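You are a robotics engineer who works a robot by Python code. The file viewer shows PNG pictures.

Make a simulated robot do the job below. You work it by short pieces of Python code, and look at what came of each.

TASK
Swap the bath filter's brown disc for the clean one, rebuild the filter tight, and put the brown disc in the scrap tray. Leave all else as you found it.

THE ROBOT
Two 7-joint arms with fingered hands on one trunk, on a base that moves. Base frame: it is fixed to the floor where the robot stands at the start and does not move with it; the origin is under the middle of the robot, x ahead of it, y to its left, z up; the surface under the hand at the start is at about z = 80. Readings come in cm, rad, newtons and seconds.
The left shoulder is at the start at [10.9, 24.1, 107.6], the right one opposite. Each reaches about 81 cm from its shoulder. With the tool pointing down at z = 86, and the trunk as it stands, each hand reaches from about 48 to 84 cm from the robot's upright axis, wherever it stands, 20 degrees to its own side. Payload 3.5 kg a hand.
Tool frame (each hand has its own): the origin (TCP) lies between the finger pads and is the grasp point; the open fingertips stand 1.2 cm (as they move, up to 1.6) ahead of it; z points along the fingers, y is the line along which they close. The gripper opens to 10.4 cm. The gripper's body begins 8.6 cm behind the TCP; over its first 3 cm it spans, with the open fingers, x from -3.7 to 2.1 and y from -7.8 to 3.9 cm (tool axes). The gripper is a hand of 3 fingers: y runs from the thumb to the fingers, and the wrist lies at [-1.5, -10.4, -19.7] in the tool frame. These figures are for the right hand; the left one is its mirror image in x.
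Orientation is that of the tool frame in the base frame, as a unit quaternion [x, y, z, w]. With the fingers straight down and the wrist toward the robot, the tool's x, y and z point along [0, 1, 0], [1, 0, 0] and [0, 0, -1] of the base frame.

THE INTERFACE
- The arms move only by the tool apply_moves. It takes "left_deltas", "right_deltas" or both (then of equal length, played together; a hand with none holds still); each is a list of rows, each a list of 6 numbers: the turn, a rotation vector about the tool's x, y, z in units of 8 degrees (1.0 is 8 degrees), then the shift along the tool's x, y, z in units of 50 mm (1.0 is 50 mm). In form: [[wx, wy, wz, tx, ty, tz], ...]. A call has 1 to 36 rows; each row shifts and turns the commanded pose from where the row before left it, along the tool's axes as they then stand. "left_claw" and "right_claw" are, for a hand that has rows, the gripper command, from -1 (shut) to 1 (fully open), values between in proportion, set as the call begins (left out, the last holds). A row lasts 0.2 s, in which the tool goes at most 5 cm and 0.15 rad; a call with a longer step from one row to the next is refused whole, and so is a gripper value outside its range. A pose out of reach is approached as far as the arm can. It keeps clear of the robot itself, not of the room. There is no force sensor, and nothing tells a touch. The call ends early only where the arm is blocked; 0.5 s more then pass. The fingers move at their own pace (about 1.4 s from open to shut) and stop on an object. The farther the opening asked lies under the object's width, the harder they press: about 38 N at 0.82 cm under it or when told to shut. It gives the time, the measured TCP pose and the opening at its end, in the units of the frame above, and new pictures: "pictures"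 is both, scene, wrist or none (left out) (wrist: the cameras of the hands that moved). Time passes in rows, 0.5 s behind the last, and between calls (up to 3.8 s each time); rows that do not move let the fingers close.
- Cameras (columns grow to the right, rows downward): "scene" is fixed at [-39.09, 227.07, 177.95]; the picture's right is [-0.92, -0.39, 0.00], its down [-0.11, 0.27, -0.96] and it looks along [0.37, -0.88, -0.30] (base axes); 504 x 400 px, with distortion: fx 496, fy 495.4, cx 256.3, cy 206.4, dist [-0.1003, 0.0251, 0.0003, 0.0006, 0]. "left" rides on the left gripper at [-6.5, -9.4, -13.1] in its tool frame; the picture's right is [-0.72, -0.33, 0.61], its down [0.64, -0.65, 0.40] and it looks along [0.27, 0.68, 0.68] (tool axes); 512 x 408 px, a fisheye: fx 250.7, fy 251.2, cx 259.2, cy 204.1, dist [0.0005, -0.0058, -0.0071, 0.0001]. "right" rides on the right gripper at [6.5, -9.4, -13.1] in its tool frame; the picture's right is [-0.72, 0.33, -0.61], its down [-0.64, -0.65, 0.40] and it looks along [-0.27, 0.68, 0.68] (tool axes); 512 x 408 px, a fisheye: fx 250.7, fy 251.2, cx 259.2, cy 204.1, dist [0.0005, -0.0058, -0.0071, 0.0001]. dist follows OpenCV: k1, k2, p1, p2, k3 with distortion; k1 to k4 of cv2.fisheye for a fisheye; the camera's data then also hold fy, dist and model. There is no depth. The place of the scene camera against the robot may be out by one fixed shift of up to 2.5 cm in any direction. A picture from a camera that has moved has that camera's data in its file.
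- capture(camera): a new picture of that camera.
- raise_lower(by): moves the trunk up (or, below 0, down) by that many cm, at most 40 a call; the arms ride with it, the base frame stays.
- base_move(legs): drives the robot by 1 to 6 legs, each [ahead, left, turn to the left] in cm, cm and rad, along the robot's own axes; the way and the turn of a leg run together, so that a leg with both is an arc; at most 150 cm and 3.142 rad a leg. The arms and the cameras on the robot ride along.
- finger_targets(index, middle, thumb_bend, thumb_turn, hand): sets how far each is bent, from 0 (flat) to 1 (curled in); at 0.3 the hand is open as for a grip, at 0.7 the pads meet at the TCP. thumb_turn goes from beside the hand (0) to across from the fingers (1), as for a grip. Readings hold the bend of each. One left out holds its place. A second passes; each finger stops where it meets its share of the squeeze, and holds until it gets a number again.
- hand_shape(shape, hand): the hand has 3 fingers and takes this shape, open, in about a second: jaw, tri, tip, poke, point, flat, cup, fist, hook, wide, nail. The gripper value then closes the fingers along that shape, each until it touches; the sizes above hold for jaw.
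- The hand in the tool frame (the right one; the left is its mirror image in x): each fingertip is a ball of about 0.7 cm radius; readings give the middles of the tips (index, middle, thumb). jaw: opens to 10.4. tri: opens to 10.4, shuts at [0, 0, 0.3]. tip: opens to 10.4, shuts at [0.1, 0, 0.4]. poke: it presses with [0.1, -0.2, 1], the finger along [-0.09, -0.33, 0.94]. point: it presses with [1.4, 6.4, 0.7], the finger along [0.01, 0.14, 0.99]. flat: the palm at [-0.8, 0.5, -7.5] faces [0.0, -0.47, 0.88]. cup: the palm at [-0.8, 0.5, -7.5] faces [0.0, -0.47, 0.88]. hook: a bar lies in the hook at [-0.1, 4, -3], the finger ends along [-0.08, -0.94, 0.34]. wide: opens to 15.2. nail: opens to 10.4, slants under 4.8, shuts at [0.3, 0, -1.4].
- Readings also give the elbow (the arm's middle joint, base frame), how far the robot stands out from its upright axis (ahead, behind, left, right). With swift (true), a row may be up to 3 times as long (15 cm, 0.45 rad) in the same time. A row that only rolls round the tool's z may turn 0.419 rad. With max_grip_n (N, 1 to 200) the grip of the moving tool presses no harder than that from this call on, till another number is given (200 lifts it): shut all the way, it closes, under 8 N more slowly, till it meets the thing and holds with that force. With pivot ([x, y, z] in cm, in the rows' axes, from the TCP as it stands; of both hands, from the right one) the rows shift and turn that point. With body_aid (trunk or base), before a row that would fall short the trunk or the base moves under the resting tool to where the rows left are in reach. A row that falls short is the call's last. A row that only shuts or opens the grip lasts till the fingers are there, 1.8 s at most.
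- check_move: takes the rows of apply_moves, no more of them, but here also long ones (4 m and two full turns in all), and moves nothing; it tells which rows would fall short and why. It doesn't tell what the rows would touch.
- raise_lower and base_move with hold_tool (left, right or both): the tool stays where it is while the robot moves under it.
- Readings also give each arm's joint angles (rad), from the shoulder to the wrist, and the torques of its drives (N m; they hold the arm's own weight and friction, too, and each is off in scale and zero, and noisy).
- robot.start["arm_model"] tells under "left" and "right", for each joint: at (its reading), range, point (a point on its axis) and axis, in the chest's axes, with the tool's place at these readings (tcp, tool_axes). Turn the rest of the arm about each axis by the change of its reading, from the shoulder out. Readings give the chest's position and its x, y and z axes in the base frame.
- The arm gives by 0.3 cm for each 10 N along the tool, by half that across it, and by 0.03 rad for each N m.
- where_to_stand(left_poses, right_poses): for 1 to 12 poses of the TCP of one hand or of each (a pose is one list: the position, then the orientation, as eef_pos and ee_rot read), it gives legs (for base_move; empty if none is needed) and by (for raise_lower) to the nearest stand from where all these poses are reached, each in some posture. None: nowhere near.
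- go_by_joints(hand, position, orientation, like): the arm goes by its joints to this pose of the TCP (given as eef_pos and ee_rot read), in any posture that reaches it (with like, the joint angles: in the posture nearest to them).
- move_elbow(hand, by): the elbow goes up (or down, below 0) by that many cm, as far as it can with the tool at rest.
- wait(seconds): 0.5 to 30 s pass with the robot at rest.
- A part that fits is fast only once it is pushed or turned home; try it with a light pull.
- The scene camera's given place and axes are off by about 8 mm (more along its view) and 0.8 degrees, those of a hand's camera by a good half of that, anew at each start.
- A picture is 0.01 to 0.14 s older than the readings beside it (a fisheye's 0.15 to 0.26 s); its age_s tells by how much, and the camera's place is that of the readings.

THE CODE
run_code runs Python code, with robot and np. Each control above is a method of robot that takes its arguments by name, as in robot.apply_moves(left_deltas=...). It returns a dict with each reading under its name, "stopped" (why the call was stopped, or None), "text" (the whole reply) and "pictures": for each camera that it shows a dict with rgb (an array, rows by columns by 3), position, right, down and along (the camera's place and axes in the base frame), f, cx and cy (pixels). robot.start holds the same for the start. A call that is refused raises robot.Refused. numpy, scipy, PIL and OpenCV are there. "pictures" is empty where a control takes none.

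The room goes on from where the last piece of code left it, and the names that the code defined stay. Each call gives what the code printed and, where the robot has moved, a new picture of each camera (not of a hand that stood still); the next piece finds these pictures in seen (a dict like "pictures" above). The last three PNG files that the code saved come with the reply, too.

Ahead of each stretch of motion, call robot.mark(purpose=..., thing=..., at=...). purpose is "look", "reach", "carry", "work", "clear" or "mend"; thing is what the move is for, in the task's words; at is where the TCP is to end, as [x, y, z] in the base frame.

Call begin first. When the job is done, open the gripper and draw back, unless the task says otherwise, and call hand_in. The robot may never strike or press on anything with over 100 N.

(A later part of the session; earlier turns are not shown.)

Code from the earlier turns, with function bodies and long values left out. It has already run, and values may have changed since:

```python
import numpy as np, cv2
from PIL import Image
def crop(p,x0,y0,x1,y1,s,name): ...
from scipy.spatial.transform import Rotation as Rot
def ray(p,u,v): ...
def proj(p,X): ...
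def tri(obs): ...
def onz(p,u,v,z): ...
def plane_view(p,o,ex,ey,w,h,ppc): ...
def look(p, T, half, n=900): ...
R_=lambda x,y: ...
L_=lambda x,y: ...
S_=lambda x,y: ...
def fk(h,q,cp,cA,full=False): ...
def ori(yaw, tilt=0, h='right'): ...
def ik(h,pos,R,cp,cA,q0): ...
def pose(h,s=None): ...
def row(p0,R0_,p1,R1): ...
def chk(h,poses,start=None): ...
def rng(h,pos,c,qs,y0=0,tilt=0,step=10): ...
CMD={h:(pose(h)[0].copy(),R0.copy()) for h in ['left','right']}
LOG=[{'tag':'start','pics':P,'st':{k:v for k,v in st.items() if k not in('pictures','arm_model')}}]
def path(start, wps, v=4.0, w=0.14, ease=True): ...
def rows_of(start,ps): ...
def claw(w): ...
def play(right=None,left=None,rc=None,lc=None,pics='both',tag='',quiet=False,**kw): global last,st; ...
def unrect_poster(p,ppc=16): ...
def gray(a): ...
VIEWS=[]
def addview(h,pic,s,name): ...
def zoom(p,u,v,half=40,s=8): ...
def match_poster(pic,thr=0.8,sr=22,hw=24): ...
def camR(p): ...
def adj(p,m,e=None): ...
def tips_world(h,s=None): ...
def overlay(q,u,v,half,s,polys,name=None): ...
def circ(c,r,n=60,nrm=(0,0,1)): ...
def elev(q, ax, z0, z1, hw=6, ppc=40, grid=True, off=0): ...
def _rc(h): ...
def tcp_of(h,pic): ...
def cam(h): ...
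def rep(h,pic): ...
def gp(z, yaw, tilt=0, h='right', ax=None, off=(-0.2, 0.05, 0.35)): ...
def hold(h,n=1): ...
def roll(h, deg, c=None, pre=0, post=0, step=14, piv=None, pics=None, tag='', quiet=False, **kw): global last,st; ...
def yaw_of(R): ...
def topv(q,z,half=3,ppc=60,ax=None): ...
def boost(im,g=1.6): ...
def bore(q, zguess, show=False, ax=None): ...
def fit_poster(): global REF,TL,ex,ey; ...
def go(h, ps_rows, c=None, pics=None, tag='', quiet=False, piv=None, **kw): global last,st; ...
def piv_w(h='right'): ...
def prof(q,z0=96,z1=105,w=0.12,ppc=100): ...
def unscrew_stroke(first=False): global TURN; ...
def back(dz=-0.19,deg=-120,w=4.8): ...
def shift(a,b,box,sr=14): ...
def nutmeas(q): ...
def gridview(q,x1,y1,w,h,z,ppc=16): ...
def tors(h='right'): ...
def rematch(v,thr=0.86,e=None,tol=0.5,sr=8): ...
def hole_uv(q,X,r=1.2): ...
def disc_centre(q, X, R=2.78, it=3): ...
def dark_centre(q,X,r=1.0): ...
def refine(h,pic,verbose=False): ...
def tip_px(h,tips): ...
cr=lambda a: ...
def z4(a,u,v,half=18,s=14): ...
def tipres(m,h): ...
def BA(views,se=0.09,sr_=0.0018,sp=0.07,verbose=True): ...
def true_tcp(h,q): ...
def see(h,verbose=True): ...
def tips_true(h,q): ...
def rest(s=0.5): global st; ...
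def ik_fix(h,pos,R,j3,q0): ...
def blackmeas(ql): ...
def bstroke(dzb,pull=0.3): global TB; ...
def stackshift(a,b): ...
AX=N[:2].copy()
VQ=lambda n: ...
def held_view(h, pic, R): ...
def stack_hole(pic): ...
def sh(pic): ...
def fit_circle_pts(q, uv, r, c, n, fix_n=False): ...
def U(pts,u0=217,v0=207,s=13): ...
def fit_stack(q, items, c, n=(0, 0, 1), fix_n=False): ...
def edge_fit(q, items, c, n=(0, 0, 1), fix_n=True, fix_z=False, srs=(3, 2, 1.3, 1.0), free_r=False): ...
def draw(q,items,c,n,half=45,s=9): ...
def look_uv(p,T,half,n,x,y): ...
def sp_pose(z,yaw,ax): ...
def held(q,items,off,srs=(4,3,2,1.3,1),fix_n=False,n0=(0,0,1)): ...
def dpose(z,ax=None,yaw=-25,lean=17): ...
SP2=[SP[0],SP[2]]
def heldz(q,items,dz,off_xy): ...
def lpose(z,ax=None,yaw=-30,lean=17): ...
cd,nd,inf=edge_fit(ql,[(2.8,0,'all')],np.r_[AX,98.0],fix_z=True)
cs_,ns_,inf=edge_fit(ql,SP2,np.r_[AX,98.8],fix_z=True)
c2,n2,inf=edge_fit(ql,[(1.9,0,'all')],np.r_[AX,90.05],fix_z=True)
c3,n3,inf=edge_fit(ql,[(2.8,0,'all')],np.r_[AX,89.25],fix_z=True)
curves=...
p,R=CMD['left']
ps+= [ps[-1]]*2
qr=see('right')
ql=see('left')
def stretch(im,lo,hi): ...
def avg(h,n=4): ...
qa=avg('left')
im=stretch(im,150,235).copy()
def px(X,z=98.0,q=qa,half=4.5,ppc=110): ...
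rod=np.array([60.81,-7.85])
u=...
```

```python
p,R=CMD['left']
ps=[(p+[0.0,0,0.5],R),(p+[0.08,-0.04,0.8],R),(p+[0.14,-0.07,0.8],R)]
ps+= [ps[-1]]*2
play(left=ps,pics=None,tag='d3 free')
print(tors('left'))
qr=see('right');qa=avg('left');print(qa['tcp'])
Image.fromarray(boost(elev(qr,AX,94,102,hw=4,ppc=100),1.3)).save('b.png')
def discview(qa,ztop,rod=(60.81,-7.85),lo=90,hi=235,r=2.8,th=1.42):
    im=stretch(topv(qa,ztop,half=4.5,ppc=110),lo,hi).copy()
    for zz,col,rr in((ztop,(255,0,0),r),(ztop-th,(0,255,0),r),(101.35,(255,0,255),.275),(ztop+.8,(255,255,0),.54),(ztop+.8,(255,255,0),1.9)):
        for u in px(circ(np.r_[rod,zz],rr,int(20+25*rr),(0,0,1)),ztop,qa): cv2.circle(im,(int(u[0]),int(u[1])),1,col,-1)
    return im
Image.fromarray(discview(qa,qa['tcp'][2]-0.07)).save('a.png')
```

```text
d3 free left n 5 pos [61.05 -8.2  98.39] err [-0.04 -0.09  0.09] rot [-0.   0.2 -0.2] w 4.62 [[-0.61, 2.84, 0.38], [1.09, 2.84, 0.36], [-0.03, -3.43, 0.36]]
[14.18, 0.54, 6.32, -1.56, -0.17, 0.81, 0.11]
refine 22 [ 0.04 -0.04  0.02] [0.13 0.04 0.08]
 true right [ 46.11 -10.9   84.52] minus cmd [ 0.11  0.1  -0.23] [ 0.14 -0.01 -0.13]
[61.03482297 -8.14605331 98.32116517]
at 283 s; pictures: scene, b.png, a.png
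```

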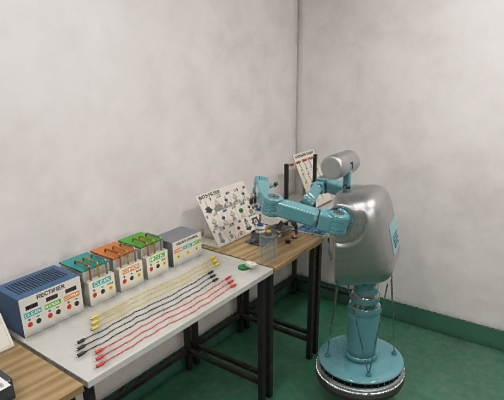

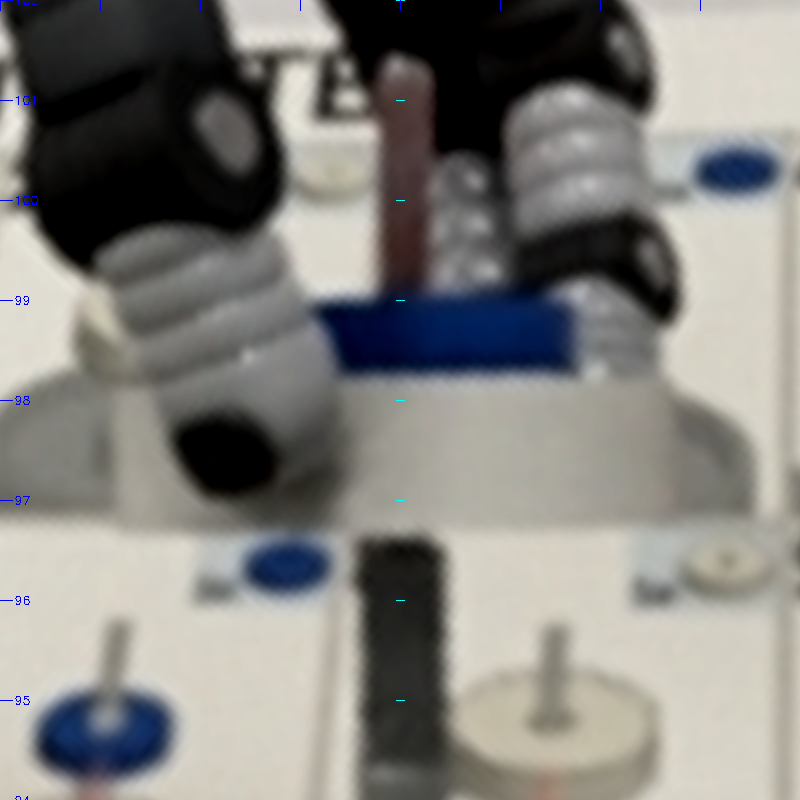

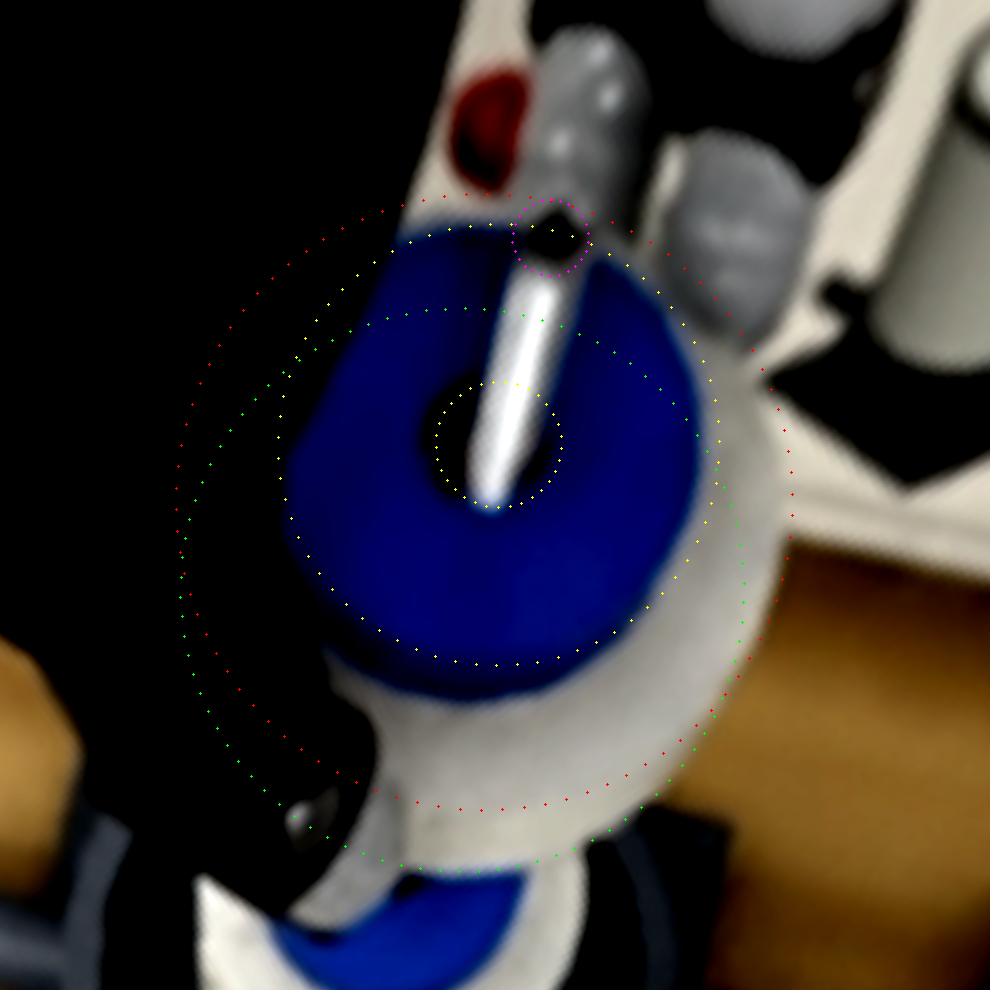

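```python
p,R=CMD['left']
ps=[(p+[0.0,-0.09,0.0],R)]+[(p+[0.0,-0.09,-dz],R) for dz in (0.15,0.35,0.6,0.85)]
ps+= [ps[-1]]*2
play(left=ps,pics=None,tag='d3 step3')
print(tors('left'))
qr=see('right');ql=see('left')
Image.fromarray(boost(elev(qr,AX,94,102,hw=4,ppc=100),1.3)).save('b.png')
Image.fromarray(discview(ql,ql['tcp'][2]-0.07)).save('a.png')
```

```text
d3 step3 left n 7 pos [61.07 -8.32 97.33] err [-0.02 -0.12 -0.12] rot [-0.   0.2 -0.2] w 4.68 [[-0.53, 2.78, 0.45], [1.09, 2.84, 0.36], [-0.04, -3.47, 0.26]]
[13.72, 0.18, 6.42, -1.41, -0.16, 0.86, 0.1]
refine 21 [ 0.04 -0.04  0.03] [0.13 0.04 0.08]
 true right [ 46.1  -10.9   84.51] minus cmd [ 0.1   0.1  -0.24] [ 0.14  0.   -0.13]
refine 22 [-0.1  -0.02  0.12] [ 0.03  0.07 -0.05]
 true left [61.14 -8.29 97.58] minus cmd [ 0.04 -0.09  0.13] [ 0.07  0.29 -0.18]
at 284 s; pictures: scene, left, b.png, a.png
```

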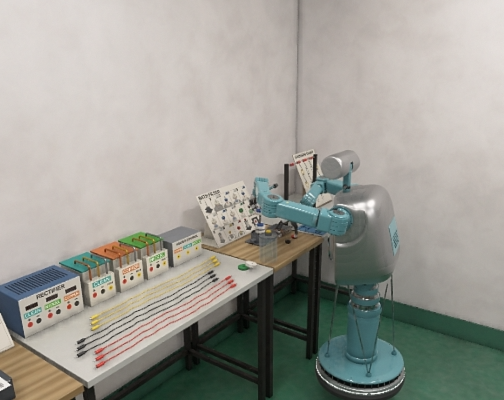

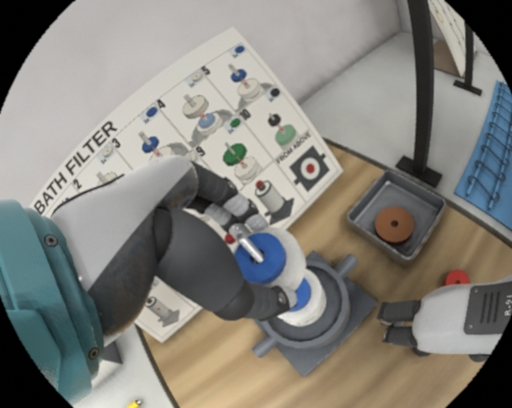

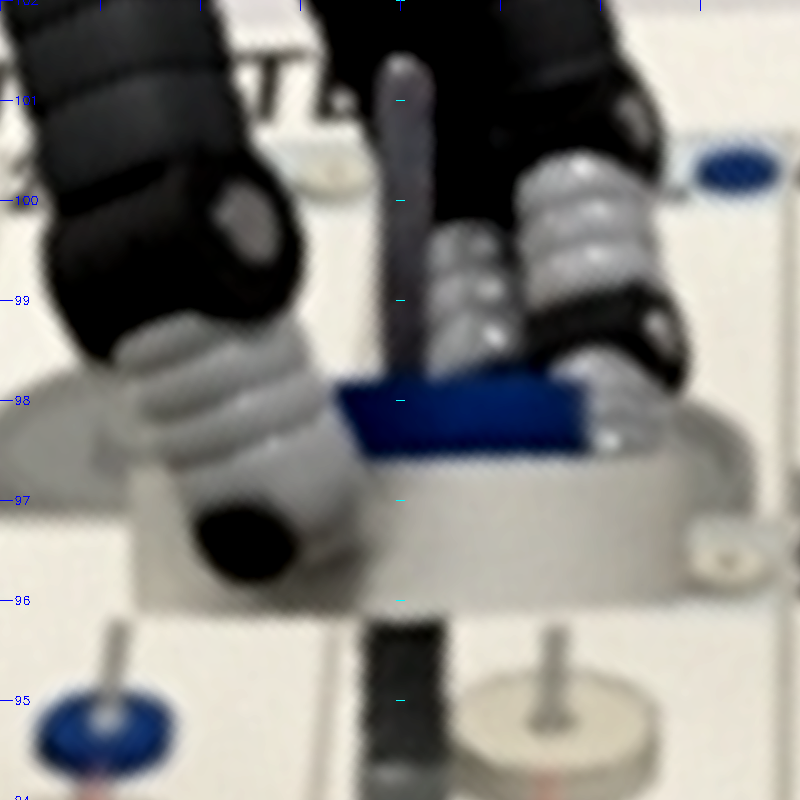

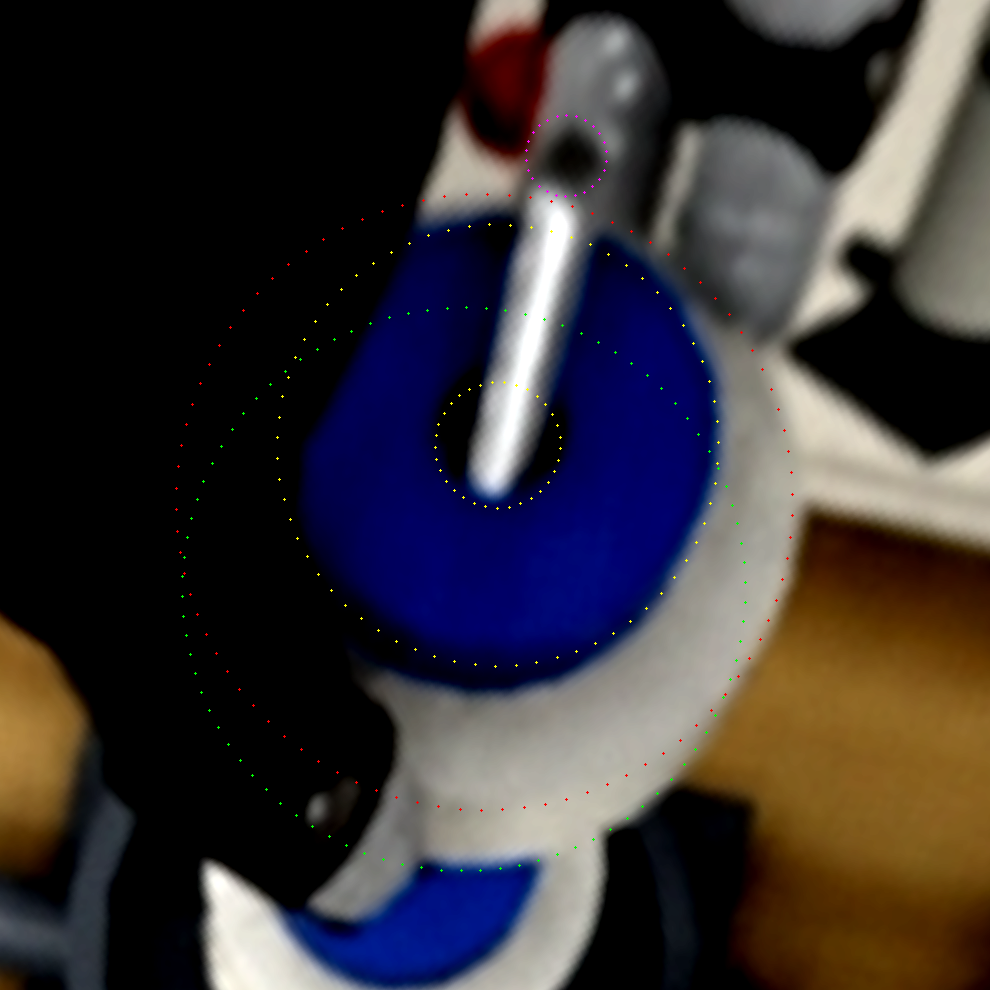

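```python
p,R=CMD['left']
ps=[(p+[-0.05,0.05,-dz],R) for dz in (0.3,0.6,0.9,1.3,1.9,2.7,3.5,4.3,5.0,5.4)]
ps+= [ps[-1]]*2
play(left=ps,pics=None,tag='d3 down')
print(tors('left'))
qr=see('right');ql=see('left')
Image.fromarray(boost(elev(qr,AX,86,104,hw=7,ppc=50),1.3)).save('a.png')
```

```text
d3 down left n 12 pos [61.01 -8.25 92.  ] err [-0.03 -0.1  -0.05] rot [-0.   0.2 -0.2] w 4.71 [[-0.49, 2.99, 0.39], [1.09, 2.84, 0.36], [-0.07, -3.51, 0.32]]
[13.81, -0.49, 6.49, -1.26, -0.11, 0.75, 0.16]
refine 18 [ 0.04 -0.04  0.01] [0.11 0.   0.09]
 true right [ 46.13 -10.91  84.49] minus cmd [ 0.13  0.09 -0.26] [ 0.13 -0.03 -0.13]
refine 27 [ 0.02 -0.05 -0.06] [-0.02  0.06 -0.1 ]
 true left [61.03 -8.26 92.17] minus cmd [-0.01 -0.12  0.12] [ 0.01  0.22 -0.21]
at 287 s; pictures: scene, left, a.png
```

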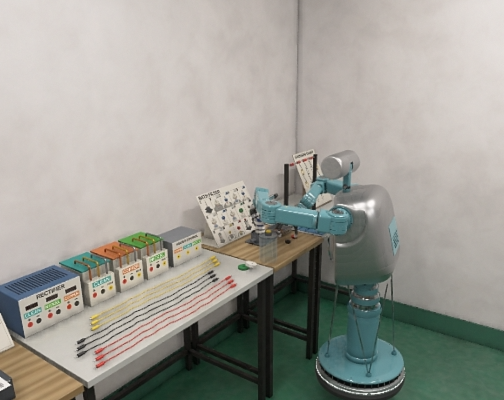

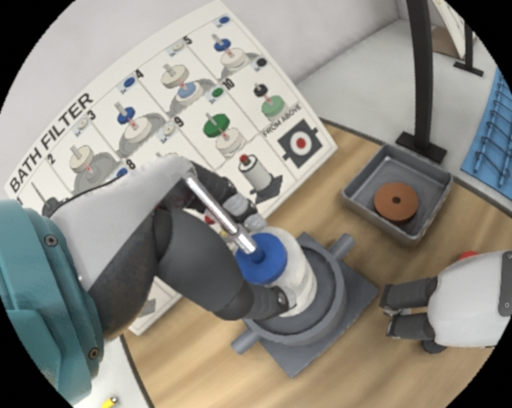

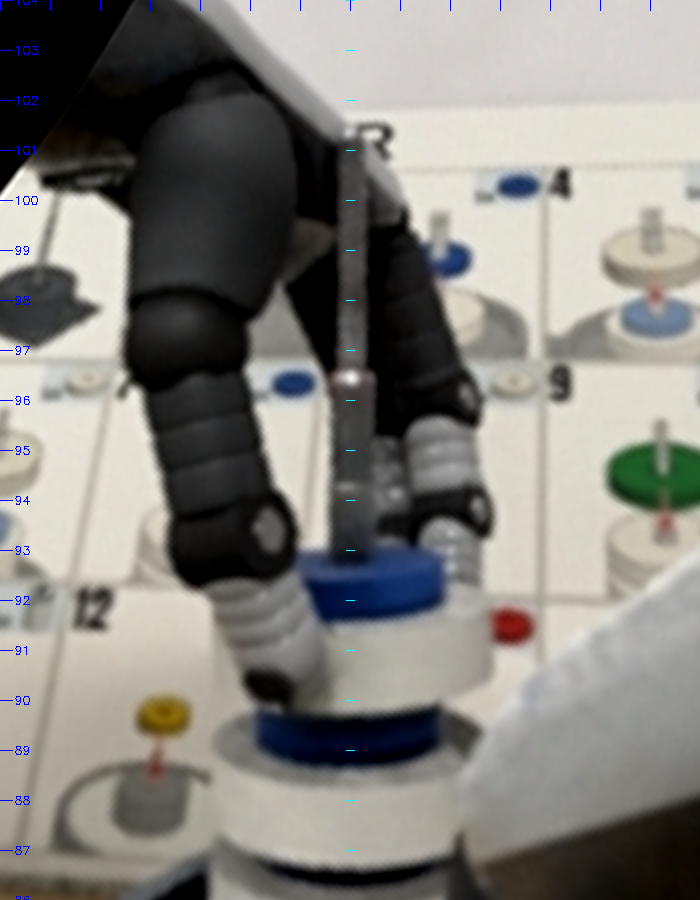

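```python
p,R=CMD['left']
ps=[(p+[0,0,-dz],R) for dz in (0.3,0.5)]
play(left=ps+[ps[-1]],pics=None,tag='d3 seat');print(tors('left'))
p,R=CMD['left']
up=p-R[:,2]*13.0
robot.mark(purpose='clear',thing='white disc with its spacer, seated',at=list(map(float,up)))
play(left=hold('left',2),lc=claw(7.3),pics=None,tag='d3 open')
qr=see('right')
Image.fromarray(boost(elev(qr,AX,84,104,hw=7,ppc=45),1.3)).save('a.png')
# plan the way to disc 4
D4=np.array([51.5,25.7]);
Ra=ori(-45,2,'left')
wps=[(up,R),(np.array([58,8,106.]),ori(-37,10,'left')),(np.array([52.5,24.5,99.]),Ra),(np.array([51.5,25.7,90.]),Ra)]
print(chk('left',wps+[(np.array([51.5,25.7,81.5]),Ra)],CMD['left'])['text'])
sc=robot.capture(camera='scene')['pictures']['scene']
u=proj(sc,np.array([52,26,81.]));Image.fromarray(zoom(sc,int(u[0]),int(u[1]),40,10)).save('b.png')
```

```text
d3 seat left n 3 pos [61.01 -8.11 91.59] err [-0.03  0.04  0.04] rot [-0.   0.2 -0.2] w 4.71 [[-0.49, 2.99, 0.39], [1.09, 2.84, 0.36], [0.09, -3.37, 0.3]]
[13.67, -0.78, 5.98, -1.71, -0.21, 0.63, 0.09]
d3 open left n 2 pos [61.01 -8.1  91.58] err [-0.03  0.05  0.03] rot [-0.   0.2 -0.2] w 7.32 [[-0.56, 4.35, 0.42], [1.14, 4.3, 0.41], [0.06, -4.39, 0.34]]
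refine 18 [ 0.06 -0.03 -0.01] [ 0.11 -0.    0.09]
 true right [ 46.13 -10.91  84.48] minus cmd [ 0.13  0.09 -0.27] [ 0.13 -0.03 -0.13]
every row is in reach
left fingertips at the last pose, as now bent (base frame): [[54.1, 22.1, 81.1], [55.3, 23.3, 81.1], [48.3, 28.8, 81.2]]
at 289 s; pictures: scene, left, a.png, b.png
```

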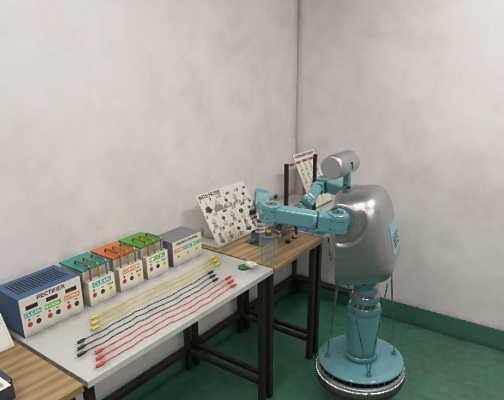

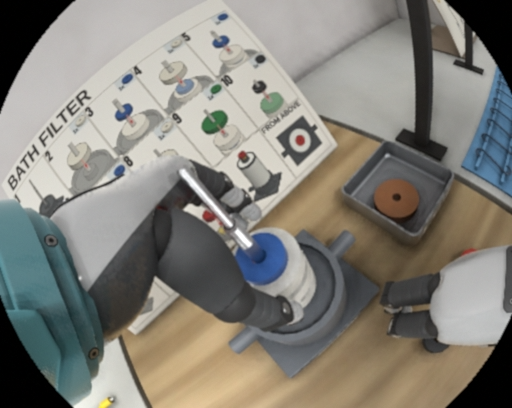

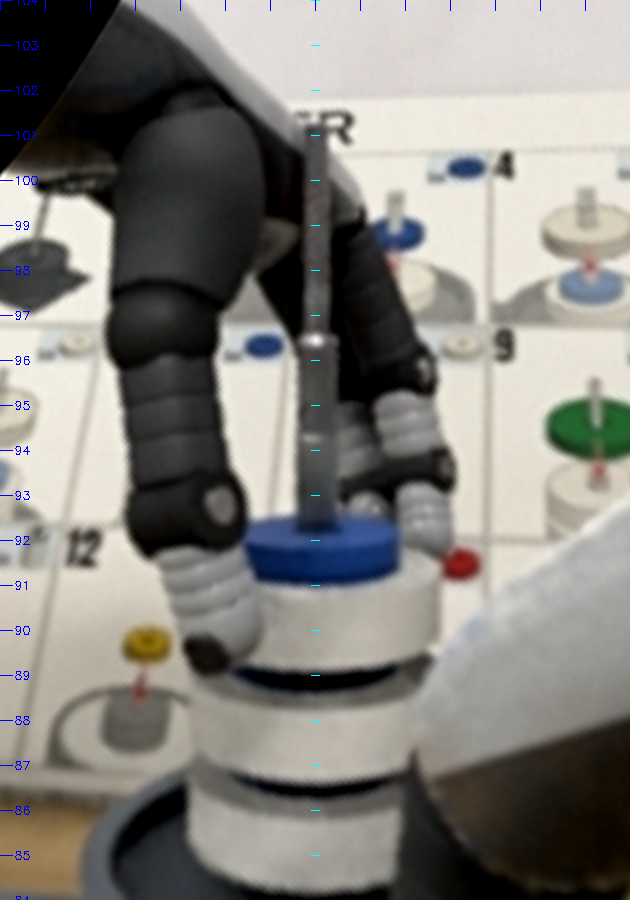

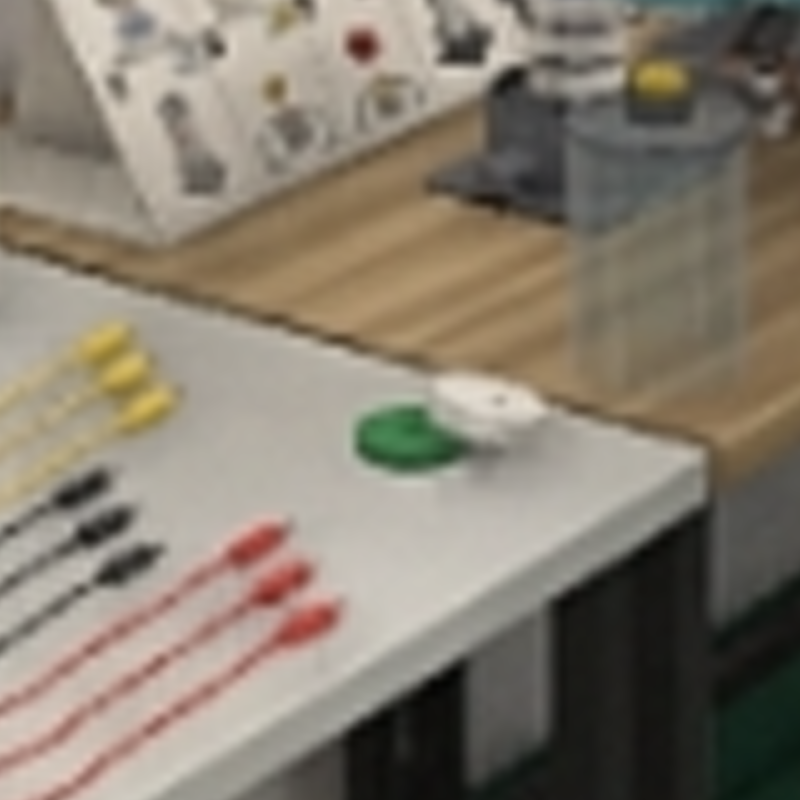

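```python
p,R=CMD['left']
play(left=path(CMD['left'],[(p-R[:,2]*11.5,R)],v=3.0),pics=None,tag='withdraw')
robot.mark(purpose='reach',thing='top white disc (fallen on the next table)',at=[51.5,25.7,81.7])
wps=[(np.array([59,7,105.]),ori(-37,10,'left')),(np.array([53,23.5,99.]),Ra),(np.array([51.5,25.7,89.]),Ra)]
ps=path(CMD['left'],wps,v=4.0)
play(left=ps+[ps[-1]]*2,lc=claw(8.0),pics=None,tag='to d4')
ql=see('left')
Image.fromarray(ql['rgb']).resize((1024,816),Image.LANCZOS).save('a.png')
Image.fromarray(topv(ql,81.0,half=8,ppc=55,ax=(53,27))).save('b.png')
qr=see('right')
Image.fromarray(boost(elev(qr,AX,84,104,hw=7,ppc=45),1.3)).save('c.png')
```

```text
withdraw left n 5 pos [ 62.71  -5.37 102.44] err [-0.01 -0.13 -0.11] rot [-0.1  0.2 -0.2] w 7.25 [[-0.56, 4.35, 0.42], [1.14, 4.3, 0.41], [-0.07, -4.36, 0.32]]
to d4 left n 14 pos [51.65 25.53 89.04] err [ 0.15 -0.17  0.04] rot [-0.1 -0.1  0. ] w 8.01 [[-0.59, 4.66, 0.34], [1.1, 4.69, 0.38], [-0.01, -4.84, 0.31]]
refine 39 [-0.1   0.04 -0.03] [ 0.03 -0.02  0.03]
 true left [51.76 25.64 88.99] minus cmd [ 0.26 -0.06 -0.01] [-0.04 -0.11  0.17]
refine 29 [ 0.09 -0.   -0.06] [0.1  0.04 0.06]
 true right [ 46.14 -10.89  84.44] minus cmd [ 0.14  0.11 -0.31] [ 0.12 -0.01 -0.16]
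at 293 s; pictures: scene, left, a.png, b.png, c.png
```

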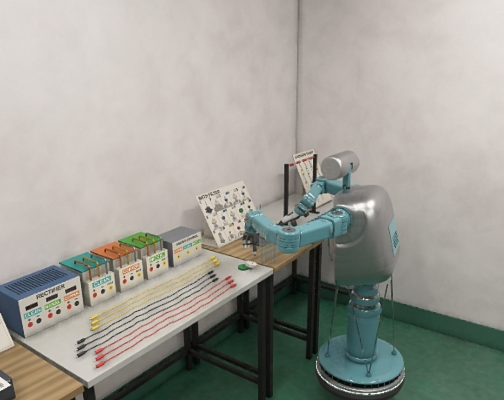

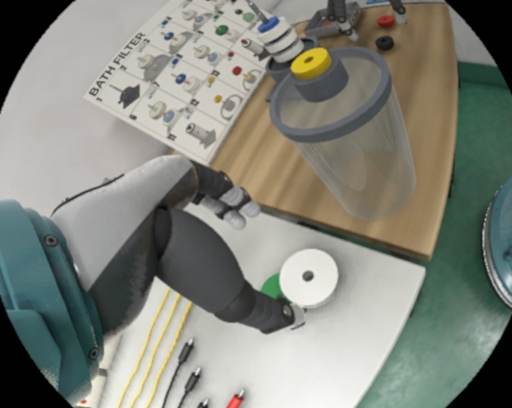

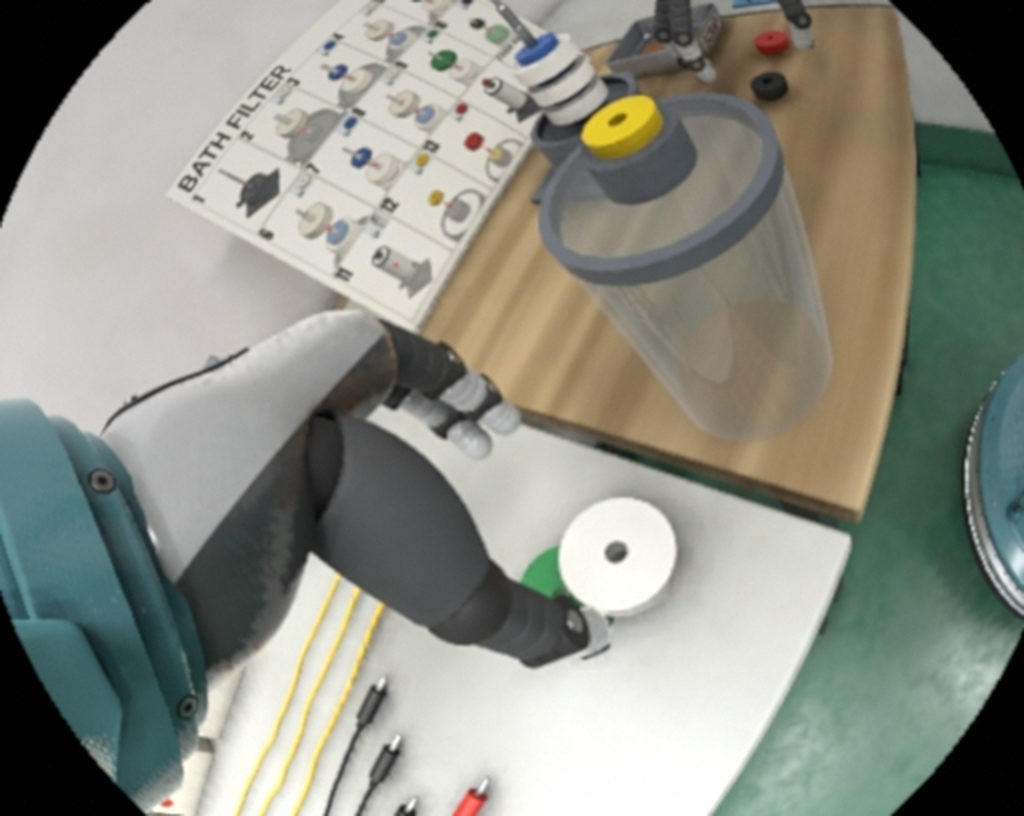

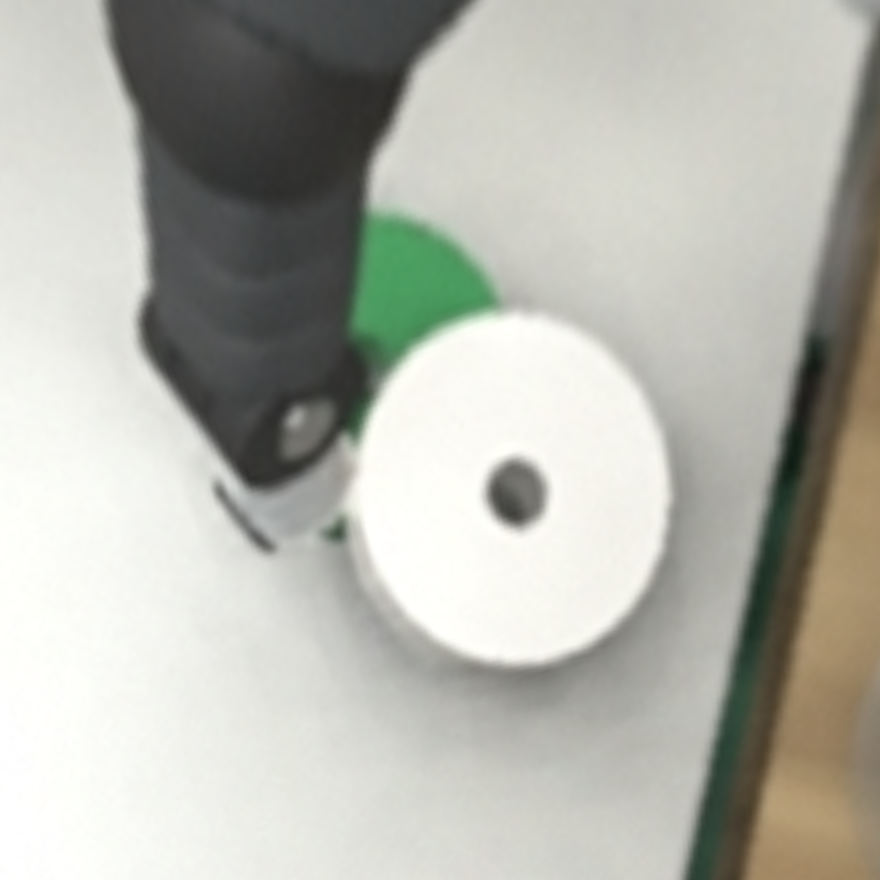

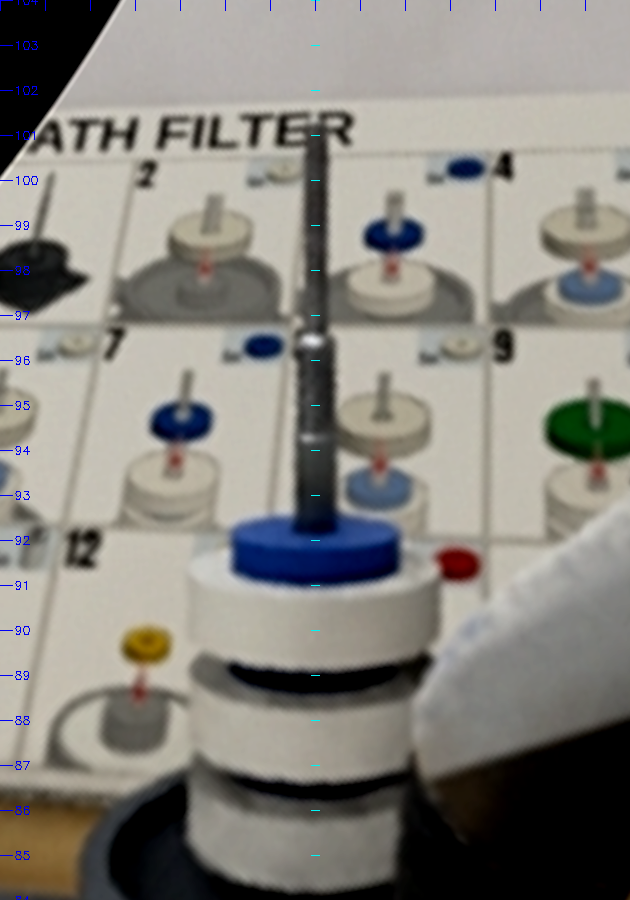

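```python
o=ql['position'];print(o)
h81=np.array([53+8-492/55,27+8-517/55,81.0]);t=(82.1-o[2])/(81-o[2]);c0=o+(h81-o)*t;print(c0)
items=[(2.8,0,'all'),(0.54,0,'all')]
c4,n4,inf=edge_fit(ql,items,c0,(-.18,-.18,.966),fix_n=False,srs=(4,3,2,1.3,1));print(c4,n4,inf,np.degrees(np.arccos(n4[2])))
im=draw(ql,items+[(2.8,-1.42,'near')],c4,n4,45,10);(im if isinstance(im,Image.Image) else Image.fromarray(im)).save('a.png')
# triangulate the hole with the scene camera and earlier left views
for i,L in enumerate(LOG):
    if 'left' in L['pics']:
        q=L['pics']['left'];u=proj(q,c4)
        if 0<u[0]<512 and 0<u[1]<408 and i>len(LOG)-40: print(i,L['tag'],u.round(),np.round(q['position'],1))
print(VIEWS.keys() if isinstance(VIEWS,dict) else len(VIEWS))
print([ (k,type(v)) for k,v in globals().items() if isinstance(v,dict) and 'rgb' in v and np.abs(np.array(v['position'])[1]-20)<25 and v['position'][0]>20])
```

```text
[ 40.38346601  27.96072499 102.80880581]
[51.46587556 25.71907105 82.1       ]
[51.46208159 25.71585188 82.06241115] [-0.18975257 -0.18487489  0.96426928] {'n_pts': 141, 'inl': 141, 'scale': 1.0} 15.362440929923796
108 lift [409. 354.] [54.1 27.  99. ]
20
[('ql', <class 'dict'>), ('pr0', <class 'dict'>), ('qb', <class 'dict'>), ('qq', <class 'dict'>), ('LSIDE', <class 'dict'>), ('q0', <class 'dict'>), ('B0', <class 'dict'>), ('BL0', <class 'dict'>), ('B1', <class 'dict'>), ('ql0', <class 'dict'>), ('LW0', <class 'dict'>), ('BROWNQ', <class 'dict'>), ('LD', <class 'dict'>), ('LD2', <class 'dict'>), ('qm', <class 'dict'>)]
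at 293 s; pictures: a.png
```

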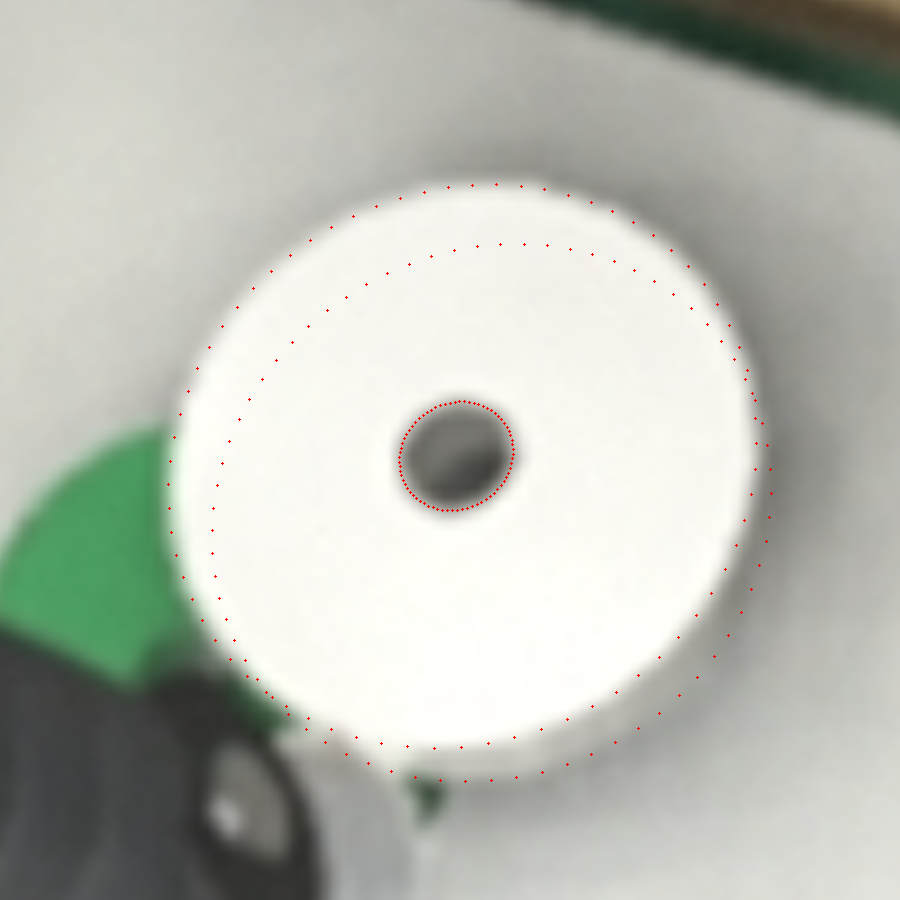

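```python
Rg=ori(-45,2,'left')
pg=c4-Rg@np.array([0.2,-0.05,-0.22])-np.array([0.2,-0.1,0])
print(pg)
ps=path(CMD['left'],[(pg,Rg)],v=2.5)
play(left=ps+[ps[-1]]*2,lc=claw(7.4),pics=None,tag='d4 down')
ql=see('left')
c,n,inf=edge_fit(ql,[(2.8,0,'all'),(0.54,0,'all')],c4,n4,fix_n=True,fix_z=True,srs=(4,3,2,1.3,1));print(c,inf,'tool',ql['R'].T@(c-ql['tcp']))
Image.fromarray(ql['rgb']).resize((1024,816),Image.LANCZOS).save('a.png')
```

```text
[51.15067263 25.63373224 81.84952506]
d4 down left n 6 pos [51.19 25.67 81.77] err [ 0.04  0.04 -0.08] rot [ 0.  -0.1  0.2] w 7.43 [[-0.55, 4.37, 0.35], [1.07, 4.39, 0.38], [0.06, -4.53, 0.3]]
refine 29 [-0.01  0.11  0.  ] [ 0.09  0.03 -0.03]
 true left [51.39 25.73 81.81] minus cmd [ 0.24  0.1  -0.04] [-0.03 -0.02  0.18]
[51.40381737 25.71953214 82.06241115] {'n_pts': 121, 'inl': 121, 'scale': 1.0} tool [-0.0030812   0.01981581 -0.25172002]
at 295 s; pictures: scene, left, a.png
```

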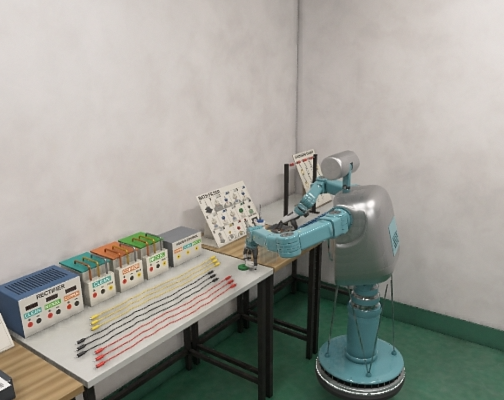

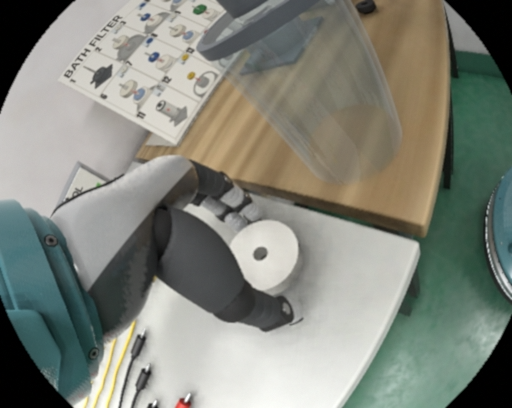

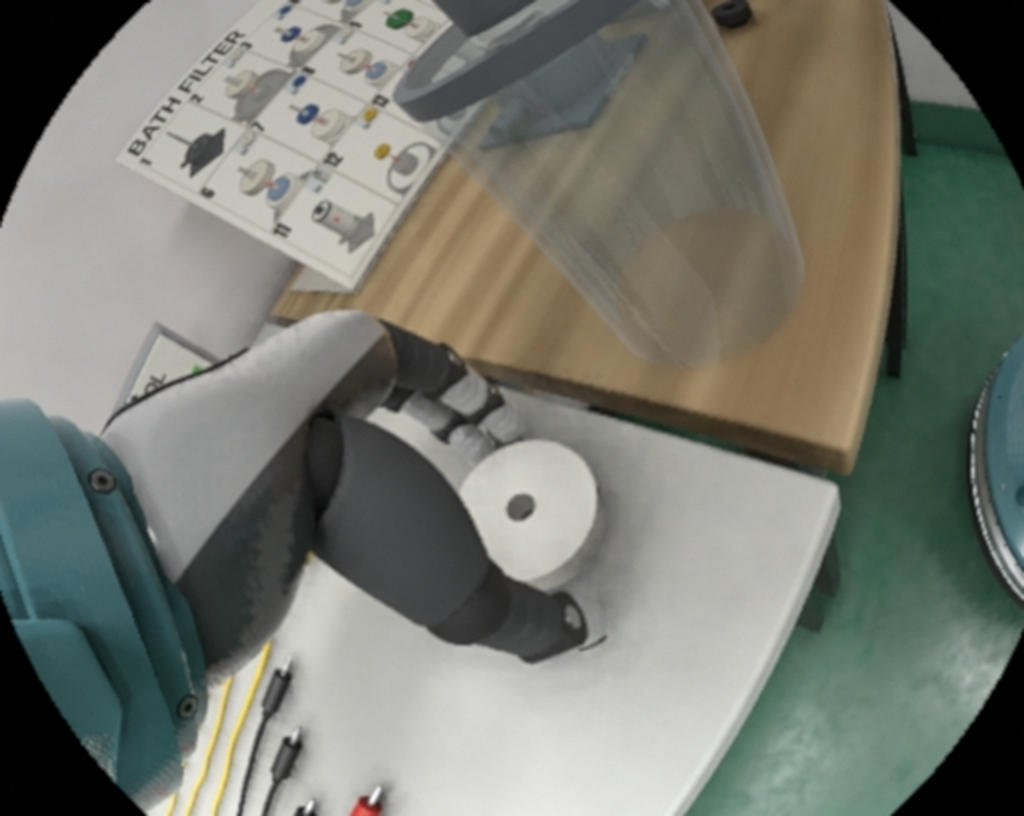

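```python
play(left=hold('left',2),lc=-1,pics=None,tag='d4 close',max_grip_n=10)
p,R=CMD['left']
robot.mark(purpose='carry',thing='top white disc, onto the rod',at=[61.0,-8.2,93.5])
ps=[(p+[0,0,dz],R) for dz in (0.5,1.5,3.0,4.5)]
play(left=ps+[ps[-1]]*2,pics=None,tag='d4 lift')
ql=see('left')
c,n,ct=held(ql,[(2.8,0,'all'),(0.54,0,'all')],(0,0,-.25),n0=n4);print('n tool',ql['R'].T@n)
Image.fromarray(ql['rgb']).resize((1024,816),Image.LANCZOS).save('a.png')
im=draw(ql,[(2.8,0,'all'),(0.54,0,'all'),(2.8,-1.42,'near')],c,n,55,8);(im if isinstance(im,Image.Image) else Image.fromarray(im)).save('b.png')
```

```text
d4 close left n 2 pos [51.19 25.66 81.79] err [ 0.04  0.03 -0.06] rot [ 0.  -0.1  0.2] w 4.77 [[-0.58, 3.0, 0.35], [1.17, 3.13, 0.42], [-0.03, -3.27, 0.29]]
d4 lift left n 6 pos [51.17 25.61 86.49] err [ 0.02 -0.02  0.14] rot [ 0.  -0.1  0.2] w 4.72 [[-0.58, 3.0, 0.35], [1.13, 2.97, 0.38], [0.0, -3.43, 0.3]]
refine 38 [ 0.07  0.17 -0.16] [ 0.06 -0.03  0.01]
 true left [51.2  25.69 86.27] minus cmd [ 0.05  0.06 -0.07] [-0.   -0.08  0.26]
 held [51.11 25.93 86.43] tool [ 0.1  -0.23 -0.16] n [-0.189 -0.169  0.967] {'n_pts': 116, 'inl': 115, 'scale': 1.0}
n tool [-0.28571379 -0.01459488 -0.95820385]
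at 298 s; pictures: scene, left, a.png, b.png
```

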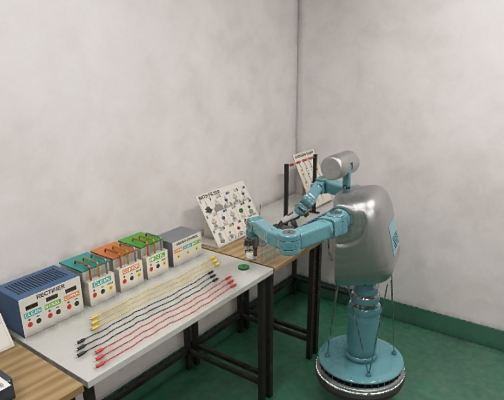

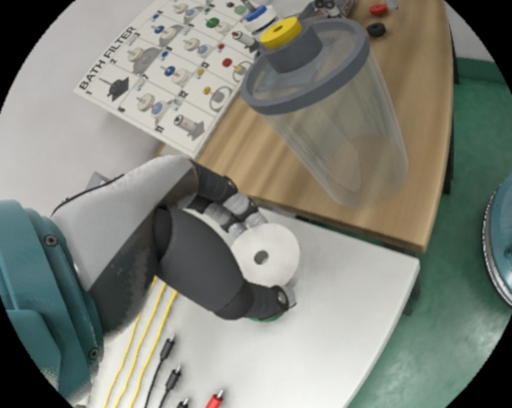

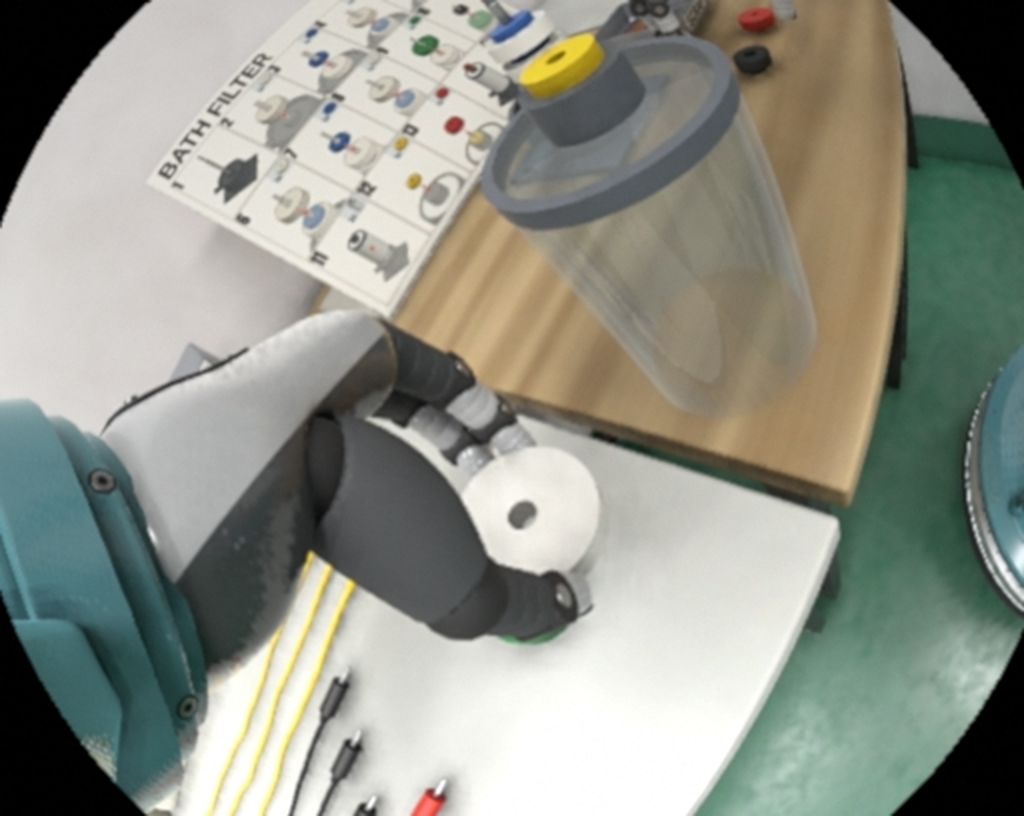

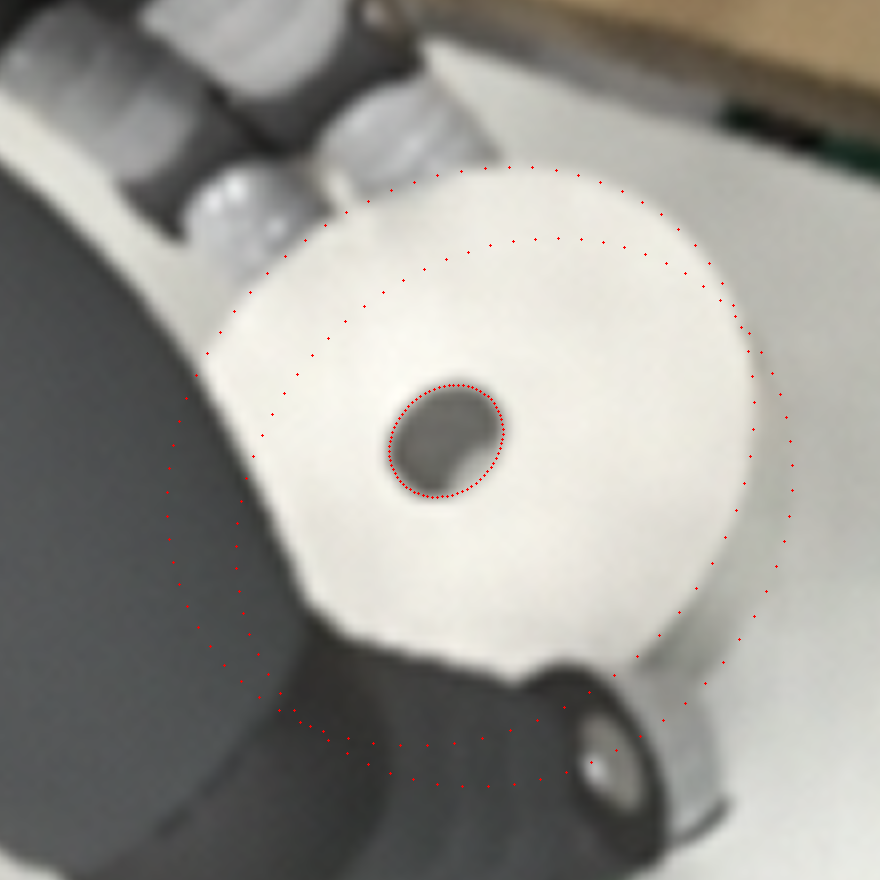

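```python
ROD=np.array([60.81,-7.85])   # the rod as the left camera has it
off4=ct.copy();n4t=ql['R'].T@n
def level(yaw,nt):
    R=ori(yaw,np.degrees(np.arctan2(-nt[0],-nt[2])),'left');v=R@nt;a=np.cross(v,[0,0,1.]);return Rot.from_rotvec(a).as_matrix()@R
R4=level(-30,n4t);print(R4@n4t)
BIAS=np.array([0,-0.11,0.08])
def p4(z,off=None): return np.r_[ROD,z]-R4@(off4 if off is None else off)-BIAS
wps=[(np.array([53.5,24.5,96.]),ori(-42,9,'left')),(np.array([57.5,14,103.]),ori(-36,15,'left')),(p4(104.6)+[-.3,4,0],R4),(p4(103.5),R4)]
ps=path(CMD['left'],wps,v=3.5,w=.1)
play(left=ps+[ps[-1]]*2,pics=None,tag='d4 over')
ql=see('left');qr=see('right')
c,n,ct=held(ql,[(2.8,0,'all'),(0.54,0,'all')],off4)
Image.fromarray(boost(elev(qr,AX,97,107,hw=4,ppc=90),1.3)).save('a.png')
im=draw(ql,[(2.8,0,'all'),(0.54,0,'all'),(2.8,-1.42,'near')],c,n,55,8);(im if isinstance(im,Image.Image) else Image.fromarray(im)).save('b.png')
```

```text
[-4.48768631e-07  2.59096690e-07  1.00000000e+00]
d4 over left n 17 pos [ 60.96  -7.87 103.44] err [0.02 0.11 0.15] rot [ 0.1  0.1 -0.1] w 4.7 [[-0.59, 2.89, 0.4], [1.13, 2.97, 0.38], [0.0, -3.43, 0.3]]
refine 18 [ 0.05 -0.06 -0.15] [0.11 0.07 0.01]
 true left [ 61.03  -7.91 103.35] minus cmd [0.09 0.06 0.06] [ 0.36  0.22 -0.03]
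refine 27 [ 0.08 -0.03 -0.03] [0.11 0.05 0.1 ]
 true right [ 46.14 -10.89  84.44] minus cmd [ 0.14  0.11 -0.31] [ 0.13  0.01 -0.11]
 held [ 60.85  -7.65 103.58] tool [ 0.07 -0.29 -0.26] n [ 0.013 -0.003  1.   ] {'n_pts': 108, 'inl': 104, 'scale': 1.0}
at 301 s; pictures: scene, left, a.png, b.png
```

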